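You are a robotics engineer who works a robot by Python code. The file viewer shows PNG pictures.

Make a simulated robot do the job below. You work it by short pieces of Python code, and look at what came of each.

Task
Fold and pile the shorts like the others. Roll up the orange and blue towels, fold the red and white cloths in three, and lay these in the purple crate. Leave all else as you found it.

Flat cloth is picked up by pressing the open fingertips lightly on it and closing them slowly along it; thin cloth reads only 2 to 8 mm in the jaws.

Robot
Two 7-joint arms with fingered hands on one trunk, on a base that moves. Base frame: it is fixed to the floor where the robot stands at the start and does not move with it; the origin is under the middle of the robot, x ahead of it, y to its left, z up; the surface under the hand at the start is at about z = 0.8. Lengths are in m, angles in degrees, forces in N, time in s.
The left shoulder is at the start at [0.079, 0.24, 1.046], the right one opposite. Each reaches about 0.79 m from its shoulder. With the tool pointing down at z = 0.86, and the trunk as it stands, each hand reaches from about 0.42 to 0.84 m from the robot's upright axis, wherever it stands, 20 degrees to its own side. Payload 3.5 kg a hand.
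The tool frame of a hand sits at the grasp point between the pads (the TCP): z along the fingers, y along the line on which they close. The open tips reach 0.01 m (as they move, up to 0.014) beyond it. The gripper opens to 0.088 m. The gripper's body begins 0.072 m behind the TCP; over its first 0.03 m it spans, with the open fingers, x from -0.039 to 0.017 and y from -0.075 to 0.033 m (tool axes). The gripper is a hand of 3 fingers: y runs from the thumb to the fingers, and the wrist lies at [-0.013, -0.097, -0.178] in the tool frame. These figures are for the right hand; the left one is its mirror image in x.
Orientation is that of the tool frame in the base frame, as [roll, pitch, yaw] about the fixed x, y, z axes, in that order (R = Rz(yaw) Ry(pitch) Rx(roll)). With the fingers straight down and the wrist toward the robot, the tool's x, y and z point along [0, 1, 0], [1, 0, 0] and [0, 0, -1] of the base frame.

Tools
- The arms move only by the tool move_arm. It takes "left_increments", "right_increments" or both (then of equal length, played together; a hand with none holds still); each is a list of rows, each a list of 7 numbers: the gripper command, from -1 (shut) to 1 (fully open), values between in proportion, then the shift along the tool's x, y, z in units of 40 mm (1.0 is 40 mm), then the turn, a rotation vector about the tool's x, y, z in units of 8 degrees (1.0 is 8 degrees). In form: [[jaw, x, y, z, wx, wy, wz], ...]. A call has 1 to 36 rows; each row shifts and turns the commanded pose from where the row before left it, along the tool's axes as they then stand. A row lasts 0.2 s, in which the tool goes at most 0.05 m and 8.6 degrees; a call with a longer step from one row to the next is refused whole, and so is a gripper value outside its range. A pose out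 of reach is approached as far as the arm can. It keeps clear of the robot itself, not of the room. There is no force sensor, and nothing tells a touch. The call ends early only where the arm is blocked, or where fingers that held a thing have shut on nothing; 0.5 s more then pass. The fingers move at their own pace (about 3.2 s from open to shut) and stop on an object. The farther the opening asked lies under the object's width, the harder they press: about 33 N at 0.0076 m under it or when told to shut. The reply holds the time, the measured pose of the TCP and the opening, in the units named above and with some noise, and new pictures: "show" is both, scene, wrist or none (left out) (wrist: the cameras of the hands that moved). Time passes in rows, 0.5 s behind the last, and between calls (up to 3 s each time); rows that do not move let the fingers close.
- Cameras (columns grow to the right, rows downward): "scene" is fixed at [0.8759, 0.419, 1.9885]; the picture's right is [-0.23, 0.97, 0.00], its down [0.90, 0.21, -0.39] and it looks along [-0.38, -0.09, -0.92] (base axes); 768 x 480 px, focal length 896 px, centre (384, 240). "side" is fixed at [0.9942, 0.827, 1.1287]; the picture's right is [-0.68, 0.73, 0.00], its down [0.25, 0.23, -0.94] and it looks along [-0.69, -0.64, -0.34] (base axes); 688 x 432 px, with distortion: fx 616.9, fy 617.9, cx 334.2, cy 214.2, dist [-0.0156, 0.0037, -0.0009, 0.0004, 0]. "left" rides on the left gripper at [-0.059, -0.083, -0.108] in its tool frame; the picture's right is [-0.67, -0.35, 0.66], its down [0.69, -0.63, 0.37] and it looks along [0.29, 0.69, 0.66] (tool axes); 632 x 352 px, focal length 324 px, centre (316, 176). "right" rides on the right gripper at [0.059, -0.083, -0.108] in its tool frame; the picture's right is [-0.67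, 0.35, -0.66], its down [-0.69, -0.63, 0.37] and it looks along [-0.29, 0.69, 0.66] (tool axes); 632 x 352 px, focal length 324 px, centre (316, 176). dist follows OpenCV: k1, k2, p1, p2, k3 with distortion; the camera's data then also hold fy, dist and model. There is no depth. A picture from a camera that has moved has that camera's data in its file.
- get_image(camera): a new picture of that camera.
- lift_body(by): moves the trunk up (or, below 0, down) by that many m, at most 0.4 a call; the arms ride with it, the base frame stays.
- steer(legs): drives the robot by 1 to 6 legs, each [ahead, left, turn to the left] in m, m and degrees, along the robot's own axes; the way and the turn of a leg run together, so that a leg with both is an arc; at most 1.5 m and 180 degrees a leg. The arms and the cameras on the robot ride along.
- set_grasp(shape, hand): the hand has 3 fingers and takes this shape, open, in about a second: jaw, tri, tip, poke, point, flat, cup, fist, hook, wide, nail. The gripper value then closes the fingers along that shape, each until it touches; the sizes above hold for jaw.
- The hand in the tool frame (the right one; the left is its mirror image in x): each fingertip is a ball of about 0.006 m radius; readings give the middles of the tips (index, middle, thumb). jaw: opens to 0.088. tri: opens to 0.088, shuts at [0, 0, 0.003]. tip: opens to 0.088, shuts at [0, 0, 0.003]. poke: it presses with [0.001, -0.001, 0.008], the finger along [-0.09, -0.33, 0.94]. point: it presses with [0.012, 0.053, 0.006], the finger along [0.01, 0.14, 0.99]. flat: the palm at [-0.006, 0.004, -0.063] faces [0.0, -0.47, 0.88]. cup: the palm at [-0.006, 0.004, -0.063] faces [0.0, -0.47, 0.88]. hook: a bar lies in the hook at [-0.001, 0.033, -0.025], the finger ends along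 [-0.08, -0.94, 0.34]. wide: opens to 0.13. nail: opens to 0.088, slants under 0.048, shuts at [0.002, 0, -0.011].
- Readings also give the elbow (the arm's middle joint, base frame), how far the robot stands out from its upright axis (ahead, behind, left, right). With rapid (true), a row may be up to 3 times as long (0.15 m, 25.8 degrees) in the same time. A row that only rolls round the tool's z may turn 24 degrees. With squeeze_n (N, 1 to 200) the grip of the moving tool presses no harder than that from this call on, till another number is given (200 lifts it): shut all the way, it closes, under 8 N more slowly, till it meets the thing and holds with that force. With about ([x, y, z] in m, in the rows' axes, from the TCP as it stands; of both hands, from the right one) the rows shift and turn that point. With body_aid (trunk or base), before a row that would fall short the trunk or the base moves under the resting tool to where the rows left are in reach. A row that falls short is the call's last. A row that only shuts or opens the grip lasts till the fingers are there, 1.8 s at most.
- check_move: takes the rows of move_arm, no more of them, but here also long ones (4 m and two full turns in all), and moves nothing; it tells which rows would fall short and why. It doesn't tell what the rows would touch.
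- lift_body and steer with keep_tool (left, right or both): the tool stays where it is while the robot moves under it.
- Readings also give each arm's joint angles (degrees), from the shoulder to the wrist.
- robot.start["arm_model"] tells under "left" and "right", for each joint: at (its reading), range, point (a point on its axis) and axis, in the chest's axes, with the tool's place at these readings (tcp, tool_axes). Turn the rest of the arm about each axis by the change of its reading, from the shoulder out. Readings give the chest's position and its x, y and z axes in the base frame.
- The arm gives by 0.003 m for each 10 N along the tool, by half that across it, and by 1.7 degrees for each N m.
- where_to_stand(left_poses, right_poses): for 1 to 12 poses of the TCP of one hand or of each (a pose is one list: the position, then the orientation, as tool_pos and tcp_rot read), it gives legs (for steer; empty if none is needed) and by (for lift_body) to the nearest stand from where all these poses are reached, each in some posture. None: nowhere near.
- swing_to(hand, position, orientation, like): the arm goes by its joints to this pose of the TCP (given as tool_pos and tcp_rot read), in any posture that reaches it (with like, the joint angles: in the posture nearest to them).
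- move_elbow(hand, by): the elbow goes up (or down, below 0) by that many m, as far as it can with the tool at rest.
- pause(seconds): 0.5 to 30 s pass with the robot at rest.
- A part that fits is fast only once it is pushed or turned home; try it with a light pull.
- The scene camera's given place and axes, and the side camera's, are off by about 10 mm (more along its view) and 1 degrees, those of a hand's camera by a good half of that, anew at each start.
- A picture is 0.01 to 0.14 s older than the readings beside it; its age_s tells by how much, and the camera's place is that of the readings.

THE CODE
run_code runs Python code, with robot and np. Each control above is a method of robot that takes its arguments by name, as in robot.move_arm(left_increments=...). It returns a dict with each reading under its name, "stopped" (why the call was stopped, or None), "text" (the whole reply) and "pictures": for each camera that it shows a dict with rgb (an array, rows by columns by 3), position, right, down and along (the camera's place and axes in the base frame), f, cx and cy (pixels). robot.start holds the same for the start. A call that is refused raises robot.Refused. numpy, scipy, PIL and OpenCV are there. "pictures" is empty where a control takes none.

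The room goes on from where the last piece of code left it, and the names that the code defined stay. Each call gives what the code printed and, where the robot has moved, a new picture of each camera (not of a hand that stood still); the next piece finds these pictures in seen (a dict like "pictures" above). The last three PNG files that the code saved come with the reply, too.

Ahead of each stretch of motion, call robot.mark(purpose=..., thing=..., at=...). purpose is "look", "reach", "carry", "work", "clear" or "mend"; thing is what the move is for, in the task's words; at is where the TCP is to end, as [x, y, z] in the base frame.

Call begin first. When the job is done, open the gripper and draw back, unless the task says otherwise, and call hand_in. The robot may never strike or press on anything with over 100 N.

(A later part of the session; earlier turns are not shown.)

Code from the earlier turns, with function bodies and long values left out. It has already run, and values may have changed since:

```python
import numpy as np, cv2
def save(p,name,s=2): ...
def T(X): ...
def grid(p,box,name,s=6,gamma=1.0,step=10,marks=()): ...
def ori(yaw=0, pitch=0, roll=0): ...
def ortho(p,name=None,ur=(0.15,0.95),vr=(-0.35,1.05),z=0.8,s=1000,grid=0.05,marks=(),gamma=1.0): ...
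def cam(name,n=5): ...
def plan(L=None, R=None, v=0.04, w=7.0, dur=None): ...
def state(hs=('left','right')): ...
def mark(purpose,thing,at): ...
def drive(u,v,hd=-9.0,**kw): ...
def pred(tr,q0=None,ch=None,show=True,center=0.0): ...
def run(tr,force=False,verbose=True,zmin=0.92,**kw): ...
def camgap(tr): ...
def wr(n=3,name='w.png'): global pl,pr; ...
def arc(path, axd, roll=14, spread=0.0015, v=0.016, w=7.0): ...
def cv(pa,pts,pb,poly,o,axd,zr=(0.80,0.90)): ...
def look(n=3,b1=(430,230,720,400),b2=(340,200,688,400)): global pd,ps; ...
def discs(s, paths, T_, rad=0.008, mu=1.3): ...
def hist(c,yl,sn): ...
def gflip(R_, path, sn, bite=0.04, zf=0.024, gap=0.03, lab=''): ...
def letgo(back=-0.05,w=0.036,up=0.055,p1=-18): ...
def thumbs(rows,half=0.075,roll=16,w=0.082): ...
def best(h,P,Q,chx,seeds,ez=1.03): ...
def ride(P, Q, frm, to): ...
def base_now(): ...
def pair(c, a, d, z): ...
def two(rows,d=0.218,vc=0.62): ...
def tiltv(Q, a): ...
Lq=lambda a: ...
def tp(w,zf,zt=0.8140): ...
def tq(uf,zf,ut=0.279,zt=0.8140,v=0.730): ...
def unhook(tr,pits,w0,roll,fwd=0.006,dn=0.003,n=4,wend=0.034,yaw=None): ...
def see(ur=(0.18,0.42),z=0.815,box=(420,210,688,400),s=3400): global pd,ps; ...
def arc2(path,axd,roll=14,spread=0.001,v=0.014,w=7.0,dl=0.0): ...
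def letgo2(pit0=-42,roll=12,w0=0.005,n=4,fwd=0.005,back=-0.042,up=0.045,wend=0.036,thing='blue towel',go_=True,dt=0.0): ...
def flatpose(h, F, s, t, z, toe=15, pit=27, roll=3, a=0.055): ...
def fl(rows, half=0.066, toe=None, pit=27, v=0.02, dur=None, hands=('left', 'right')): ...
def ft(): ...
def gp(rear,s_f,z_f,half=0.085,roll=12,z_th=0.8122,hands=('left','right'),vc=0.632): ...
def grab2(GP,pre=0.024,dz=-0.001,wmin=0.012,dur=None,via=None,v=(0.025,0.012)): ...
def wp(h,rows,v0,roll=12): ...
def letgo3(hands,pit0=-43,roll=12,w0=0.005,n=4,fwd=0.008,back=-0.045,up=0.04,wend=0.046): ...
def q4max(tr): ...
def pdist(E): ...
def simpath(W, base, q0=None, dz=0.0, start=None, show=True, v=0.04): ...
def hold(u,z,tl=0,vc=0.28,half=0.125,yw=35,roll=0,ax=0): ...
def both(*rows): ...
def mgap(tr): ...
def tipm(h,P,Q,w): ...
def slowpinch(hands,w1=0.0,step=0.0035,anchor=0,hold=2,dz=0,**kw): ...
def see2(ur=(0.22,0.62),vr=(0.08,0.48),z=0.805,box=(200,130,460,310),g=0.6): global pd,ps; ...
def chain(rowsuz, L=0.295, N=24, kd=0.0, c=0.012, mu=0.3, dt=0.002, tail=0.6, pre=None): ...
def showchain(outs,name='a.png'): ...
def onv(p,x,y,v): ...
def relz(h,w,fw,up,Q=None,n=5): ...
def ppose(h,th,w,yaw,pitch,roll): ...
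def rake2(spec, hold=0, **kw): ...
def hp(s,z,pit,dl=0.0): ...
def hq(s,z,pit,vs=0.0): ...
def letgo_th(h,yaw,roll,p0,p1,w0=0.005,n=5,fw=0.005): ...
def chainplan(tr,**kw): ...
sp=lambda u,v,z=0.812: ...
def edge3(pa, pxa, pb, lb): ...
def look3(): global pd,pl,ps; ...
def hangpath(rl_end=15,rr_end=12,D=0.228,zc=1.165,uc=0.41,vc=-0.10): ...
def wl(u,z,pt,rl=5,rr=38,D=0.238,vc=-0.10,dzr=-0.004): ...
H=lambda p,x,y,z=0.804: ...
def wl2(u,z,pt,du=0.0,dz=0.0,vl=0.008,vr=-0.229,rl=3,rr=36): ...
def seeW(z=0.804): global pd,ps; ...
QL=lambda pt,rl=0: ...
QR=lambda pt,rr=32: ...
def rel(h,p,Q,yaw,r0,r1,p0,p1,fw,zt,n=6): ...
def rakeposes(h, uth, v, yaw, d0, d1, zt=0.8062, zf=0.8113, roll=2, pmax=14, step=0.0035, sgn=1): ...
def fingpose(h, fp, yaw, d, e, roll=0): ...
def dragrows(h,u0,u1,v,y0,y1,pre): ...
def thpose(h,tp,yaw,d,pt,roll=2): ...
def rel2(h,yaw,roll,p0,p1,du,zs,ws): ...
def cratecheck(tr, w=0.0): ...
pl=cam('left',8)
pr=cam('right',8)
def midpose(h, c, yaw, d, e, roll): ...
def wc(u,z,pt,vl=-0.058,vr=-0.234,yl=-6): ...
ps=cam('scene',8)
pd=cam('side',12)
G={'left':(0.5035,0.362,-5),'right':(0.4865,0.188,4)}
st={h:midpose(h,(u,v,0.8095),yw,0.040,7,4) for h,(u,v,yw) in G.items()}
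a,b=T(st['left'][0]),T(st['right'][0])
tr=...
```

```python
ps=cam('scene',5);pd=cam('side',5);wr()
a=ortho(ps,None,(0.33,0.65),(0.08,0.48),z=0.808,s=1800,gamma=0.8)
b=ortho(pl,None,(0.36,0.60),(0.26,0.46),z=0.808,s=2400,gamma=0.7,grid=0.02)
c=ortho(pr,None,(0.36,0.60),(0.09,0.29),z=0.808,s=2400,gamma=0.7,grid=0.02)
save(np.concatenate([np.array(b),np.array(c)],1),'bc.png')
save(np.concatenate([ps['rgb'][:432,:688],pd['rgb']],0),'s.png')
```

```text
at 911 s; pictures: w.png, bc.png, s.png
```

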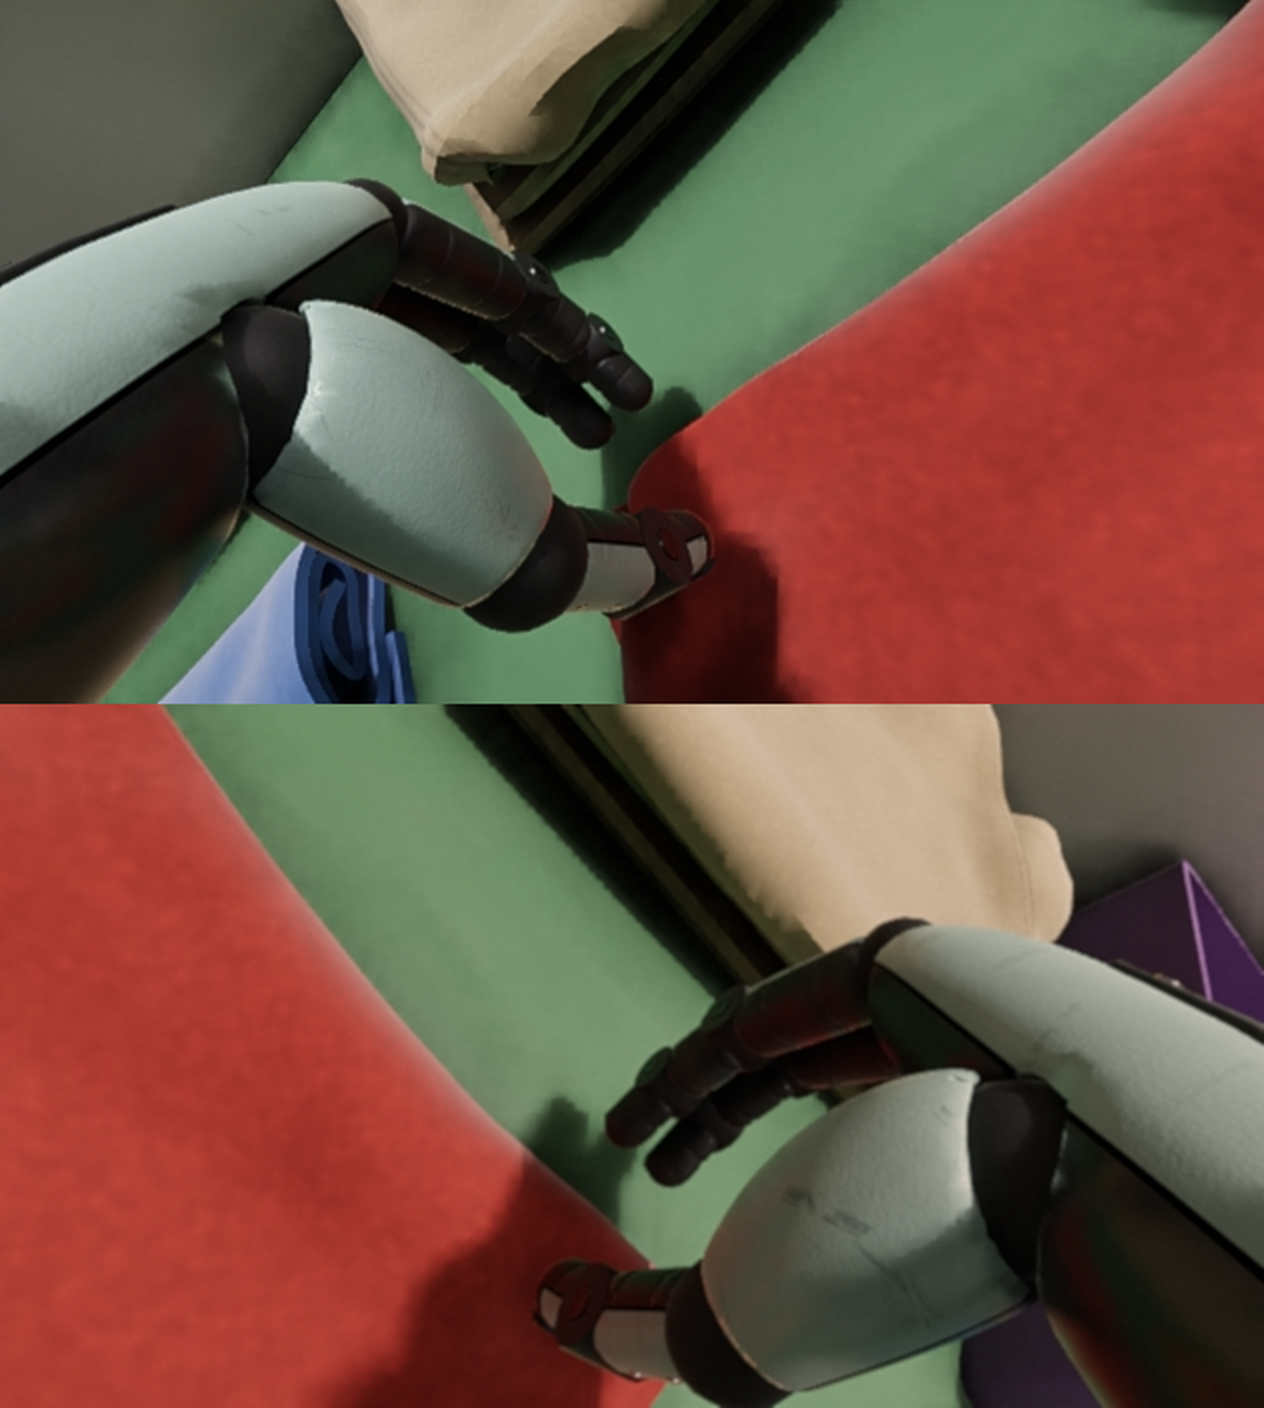

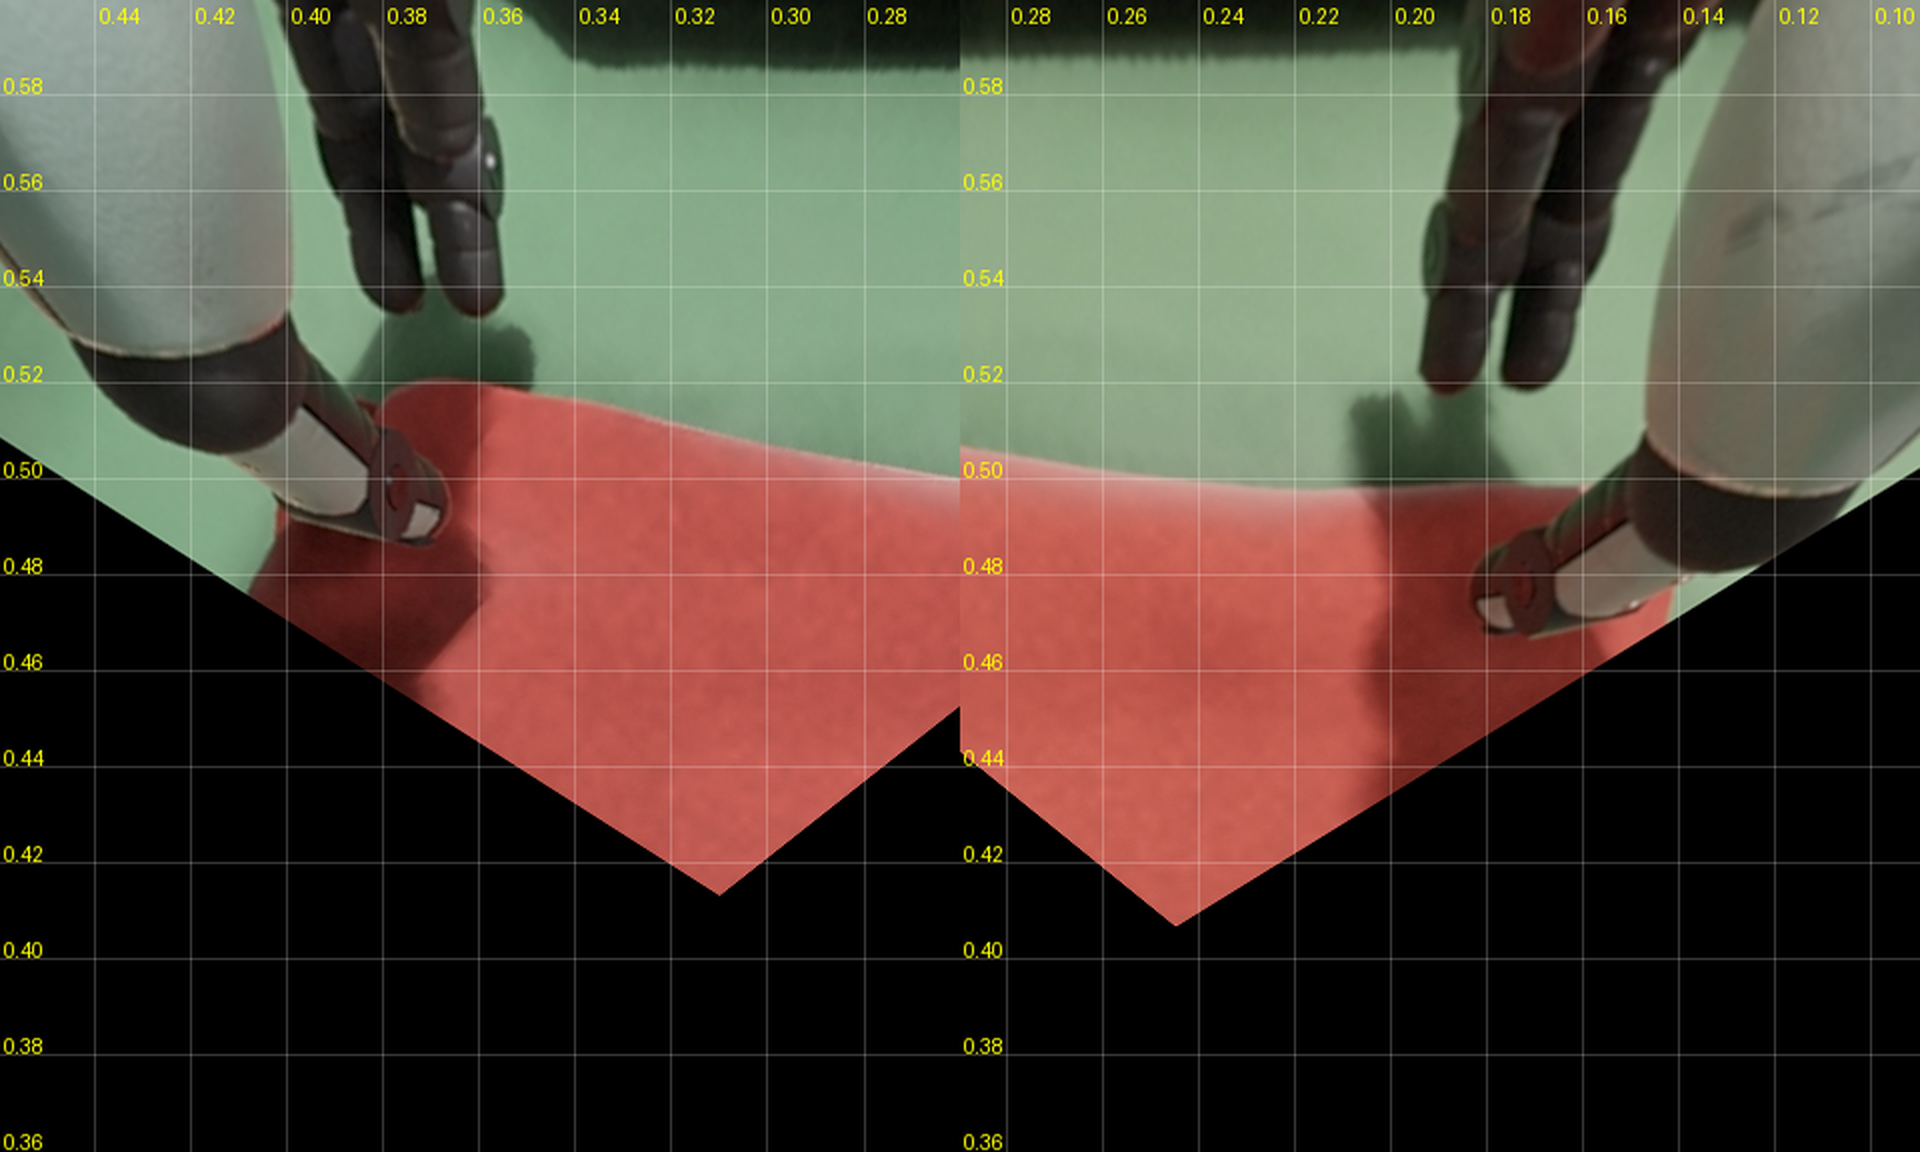

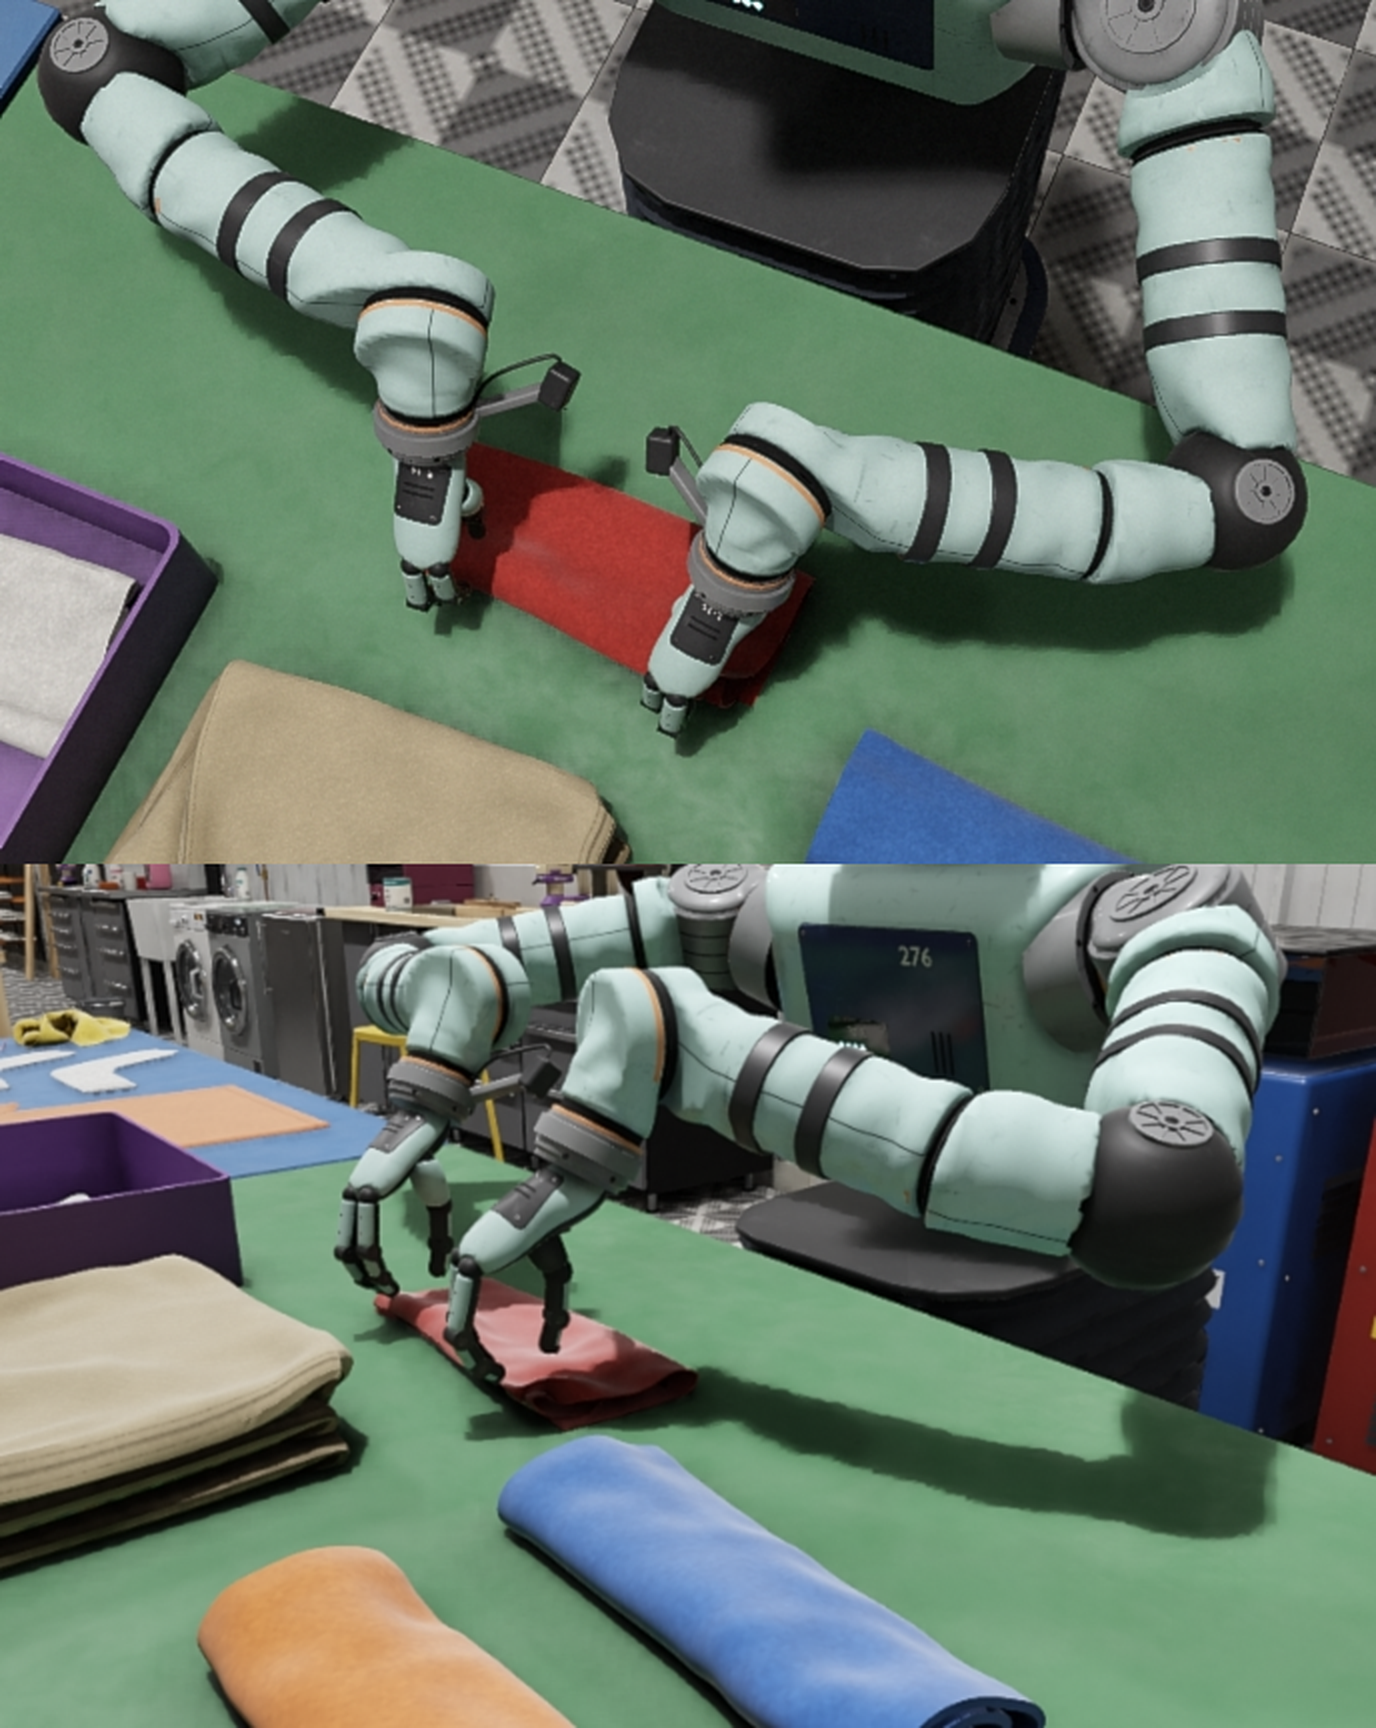

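```python
G={'left':(0.5065,0.358,-5),'right':(0.4865,0.188,4)}
st={h:midpose(h,(u,v,0.8095),yw,0.040,7,4) for h,(u,v,yw) in G.items()}
tr=plan(L=[(tuple(T(st['left'][0])),st['left'][1],st['left'][2])],R=[(tuple(T(st['right'][0])),st['right'][1],st['right'][2])],v=0.012)
print({h:len(x) for h,x in tr.items()},mgap(tr),camgap(tr),q4max(tr))
mark('reach','red cloth',tuple(T(st['left'][0])))
r=run(tr,force=True,squeeze_n=25);state();wr()
pd=cam('side',3);grid(pd,(170,190,370,300),'sd.png',s=6)
```

```text
{'left': 4, 'right': 4} 0.017251963427870717 [0.07592005 0.07481582 0.07373513 0.07325196] {'left': np.float64(107.7), 'right': np.float64(113.1)}
t 911.9 base [-0.0515  0.2724] -7.9 chest [-0.0014  0.2752  1.0594]
  left [0.5065 0.3562 0.8129] err mm [-0.3  0.   1.1] 0.1 deg w 0.0275 tipz [0.8022 0.8017 0.8073] q [70, 43, -51, 106, 76, -103, 97] el [0.3  0.64 0.95]
  right [0.4867 0.1899 0.8125] err mm [-0.1  0.1  0.7] 0.3 deg w 0.0278 tipz [0.8022 0.8001 0.8052] q [77, 51, -63, 113, 77, -95, 105] el [ 0.31 -0.11  1.  ]
t 911.9 base [-0.0515  0.2724] -7.9 chest [-0.0014  0.2752  1.0594]
  left [0.5065 0.3562 0.8129] err mm [-0.3  0.   1.1] 0.1 deg w 0.0275 tipz [0.8022 0.8017 0.8073] q [70, 43, -51, 106, 76, -103, 97] el [0.3  0.64 0.95]
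  right [0.4867 0.1899 0.8125] err mm [-0.1  0.1  0.7] 0.3 deg w 0.0278 tipz [0.8022 0.8001 0.8052] q [77, 51, -63, 113, 77, -95, 105] el [ 0.31 -0.11  1.  ]
at 912 s; pictures: scene, right, left, side, w.png, sd.png
```

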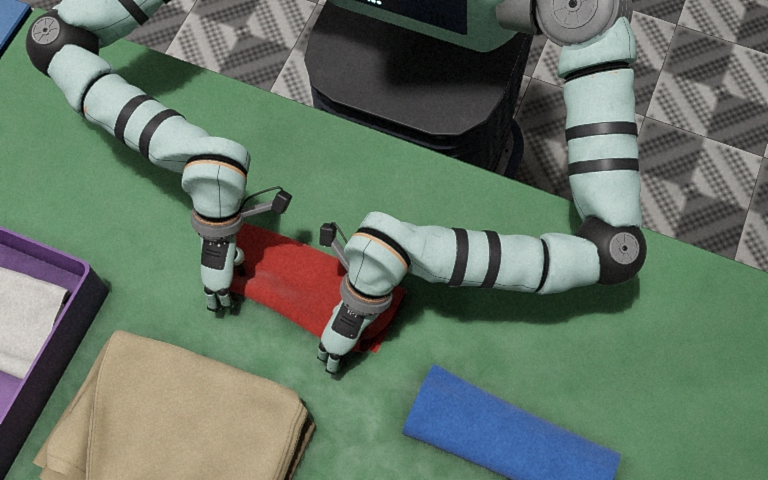

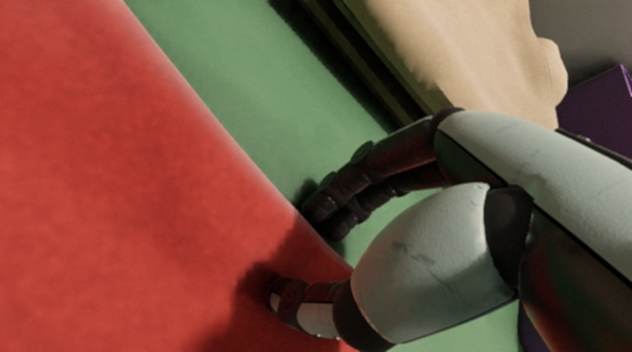

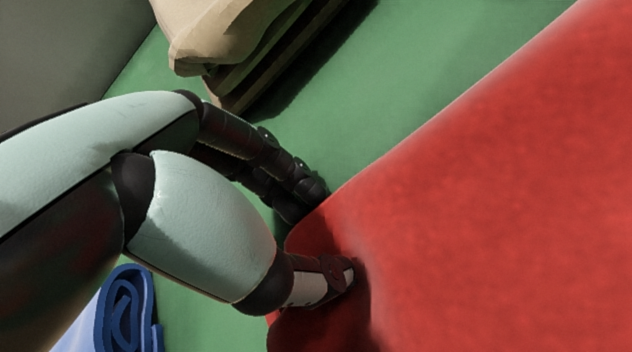

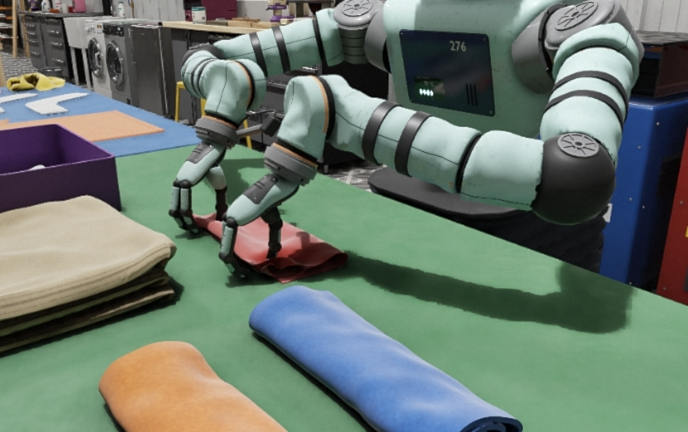

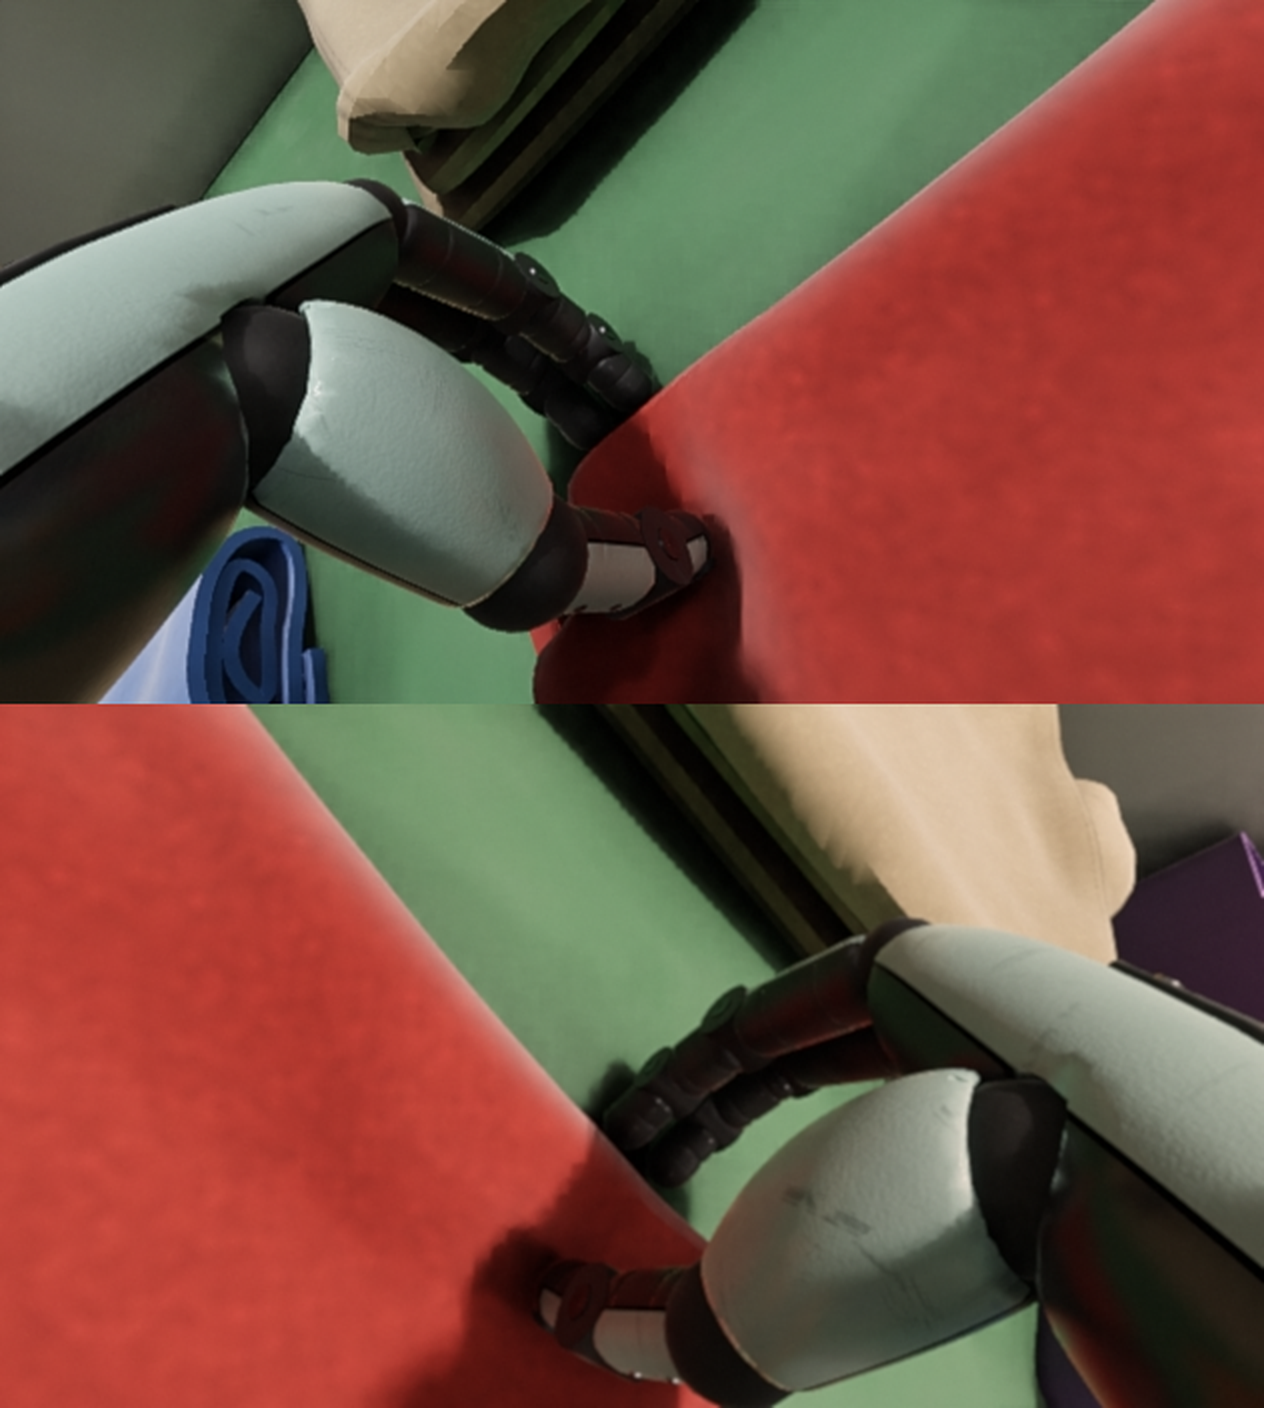

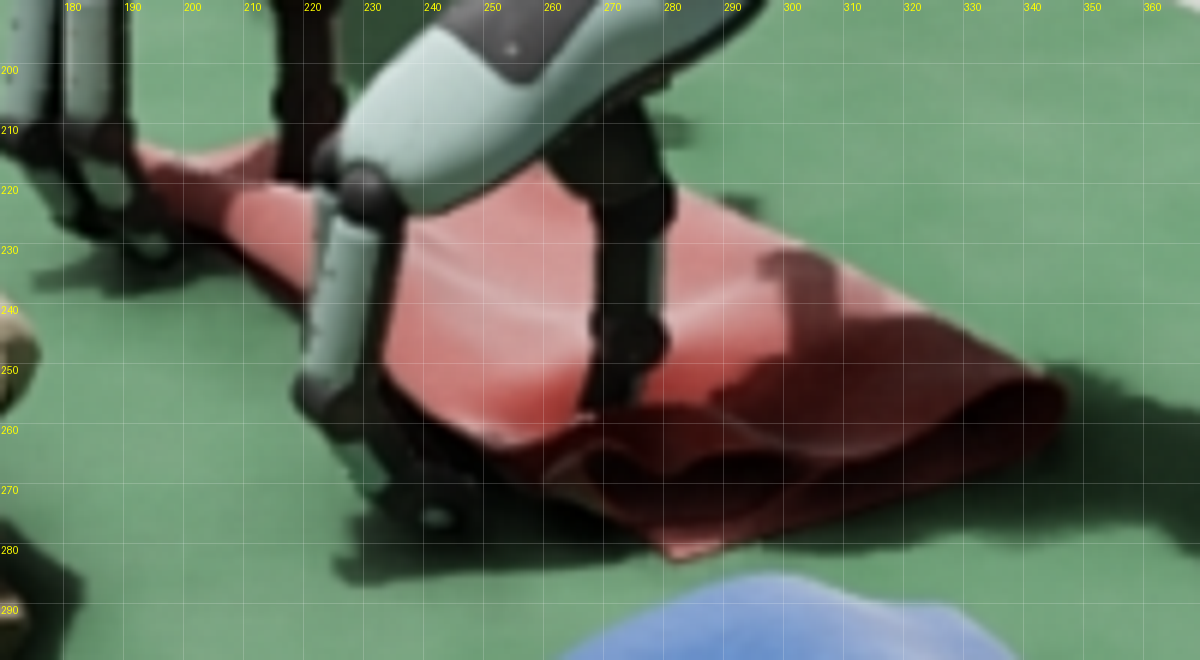

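```python
tr={}
for h,(u,v,yw) in G.items():
    x=[]
    for d,e,z in ((0.036,8,0.8073),(0.032,9,0.8074),(0.028,10,0.8075),(0.024,11,0.8076),(0.020,12,0.8078),(0.0165,13,0.808)):
        x.append(fingpose(h,(u+0.02-0.5*(0.040-d),v,z),yw,d,e,4))
    x+= [(x[-1][0],x[-1][1],-1)]*3
    tr[h]=x
print(mgap(tr),camgap(tr),q4max(tr))
mark('reach','red cloth',tuple(T(tr['left'][-1][0])))
r=run(tr,force=True,squeeze_n=25);wr()
pd=cam('side',3);grid(pd,(170,190,370,300),'sd.png',s=6)
```

```text
0.017017089972703372 [0.07559611 0.07501071 0.07444442 0.07390797 0.07342032 0.07301709
 0.07301709 0.07301709 0.07301709] {'left': np.float64(105.2), 'right': np.float64(111.5)}
t 914.5 base [-0.0515  0.2724] -7.9 chest [-0.0011  0.2752  1.0593]
  left [0.507  0.3567 0.8123] err mm [-0.2 -0.2  0.1] 0.2 deg w 0.0013 tipz [0.8013 0.8057 0.8066] q [72, 42, -51, 104, 81, -104, 96] el [0.31 0.64 0.95]
  right [0.4868 0.1891 0.8128] err mm [-0.4 -0.1  0.6] 0.2 deg w 0.0035 tipz [0.8025 0.8046 0.8076] q [79, 51, -63, 110, 83, -96, 103] el [ 0.31 -0.11  1.  ]
at 915 s; pictures: scene, right, left, side, w.png, sd.png
```

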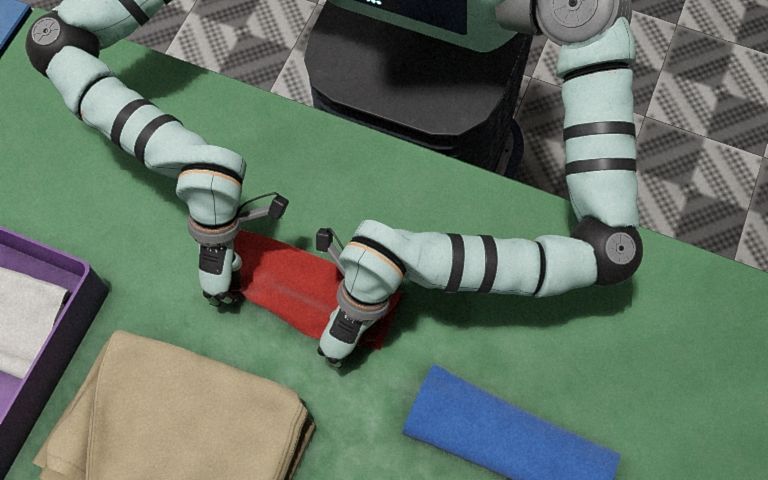

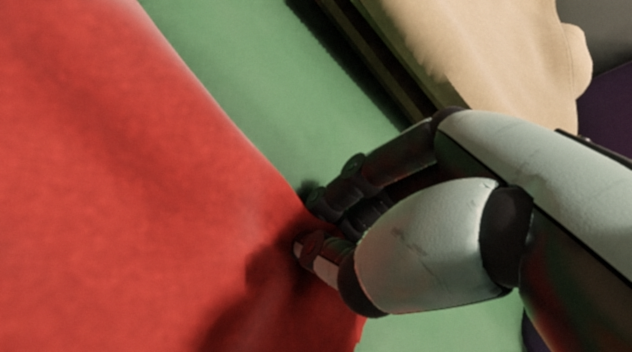

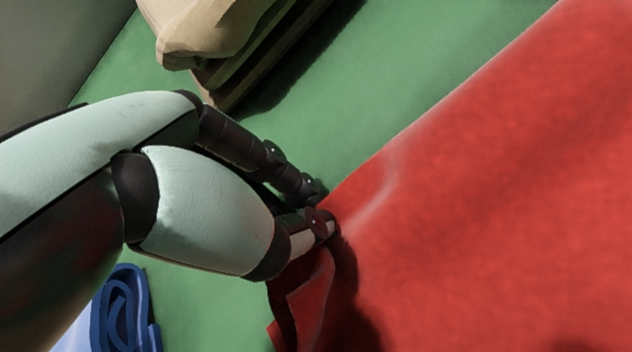

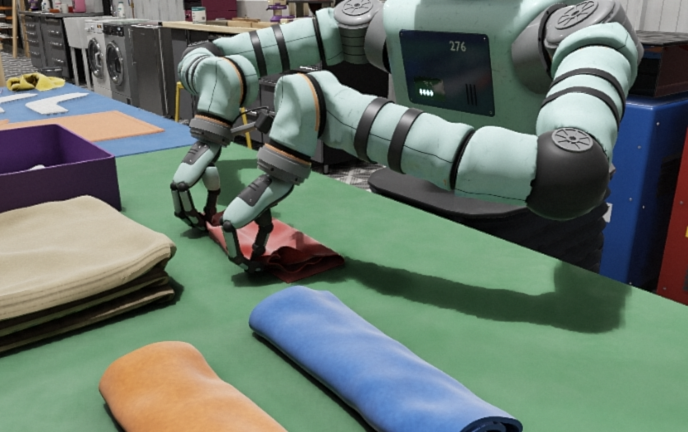

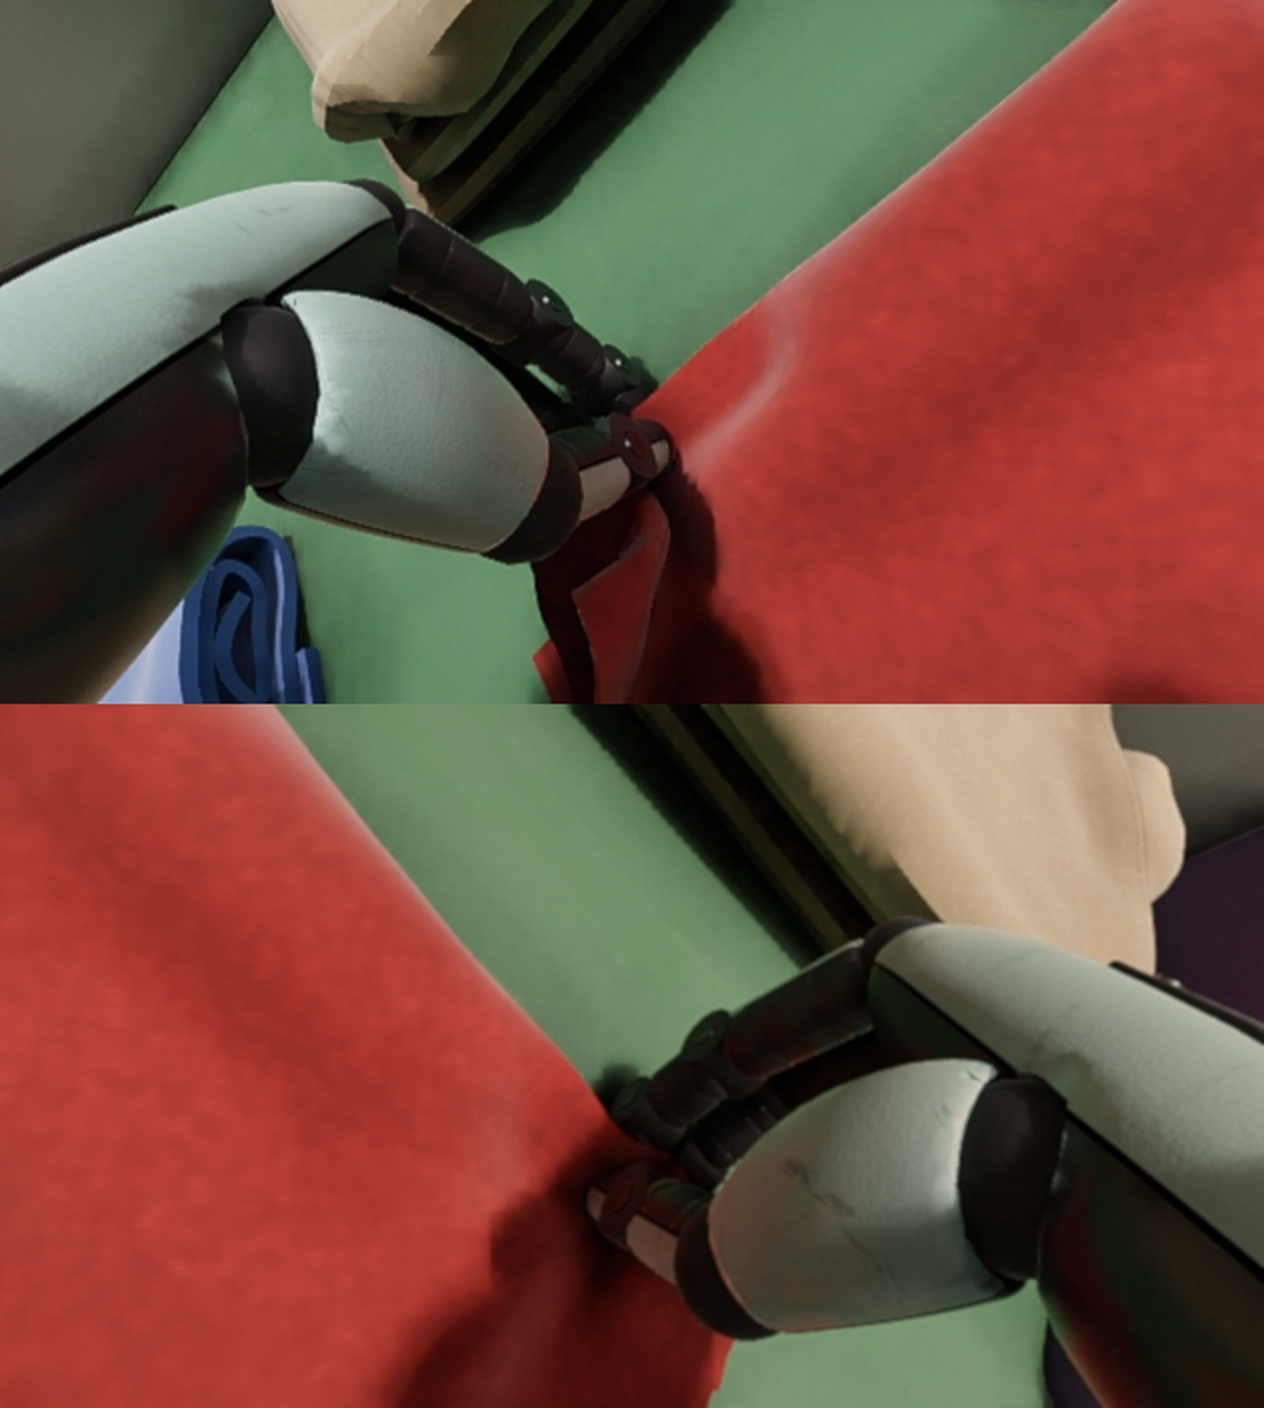

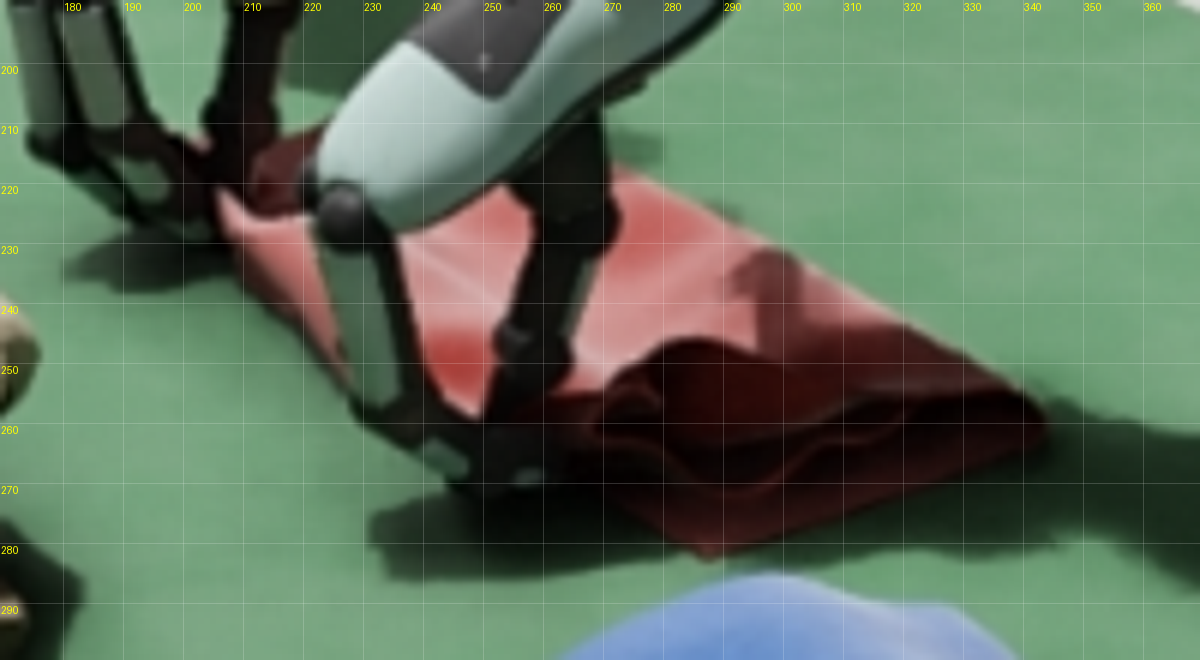

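```python
L=[((0.503,0.357,0.835),ori(-5,-10,-4),-1),((0.482,0.358,0.885),ori(-6,-4,-5),-1)]
R=[((0.485,0.189,0.835),ori(4,-10,4),-1),((0.472,0.188,0.885),ori(5,-4,5),-1)]
tr=plan(L=L,R=R,v=0.014)
print({h:len(x) for h,x in tr.items()},mgap(tr),camgap(tr).min(),q4max(tr))
mark('carry','red cloth',(0.482,0.358,0.885))
r=run(tr,force=True);wr()
pd=cam('side',3);grid(pd,(150,150,390,300),'sd.png',s=5)
```

```text
{'left': 7, 'right': 7} 0.016792329659178786 0.07279232965917878 {'left': np.float64(115.0), 'right': np.float64(118.7)}
t 916.4 base [-0.0515  0.2724] -7.9 chest [-9.0000e-04  2.7520e-01  1.0591e+00]
  left [0.482  0.3579 0.8848] err mm [-0.  -0.1 -0.2] 0.3 deg w 0.001 tipz [0.8747 0.8786 0.8791] q [76, 48, -48, 116, 88, -111, 105] el [0.31 0.66 0.99]
  right [0.4718 0.1879 0.8847] err mm [-0.2 -0.1 -0.3] 0.4 deg w 0.0032 tipz [0.8759 0.8768 0.8796] q [85, 56, -60, 120, 88, -101, 109] el [ 0.31 -0.12  1.04]
at 916 s; pictures: scene, right, left, side, w.png, sd.png
```

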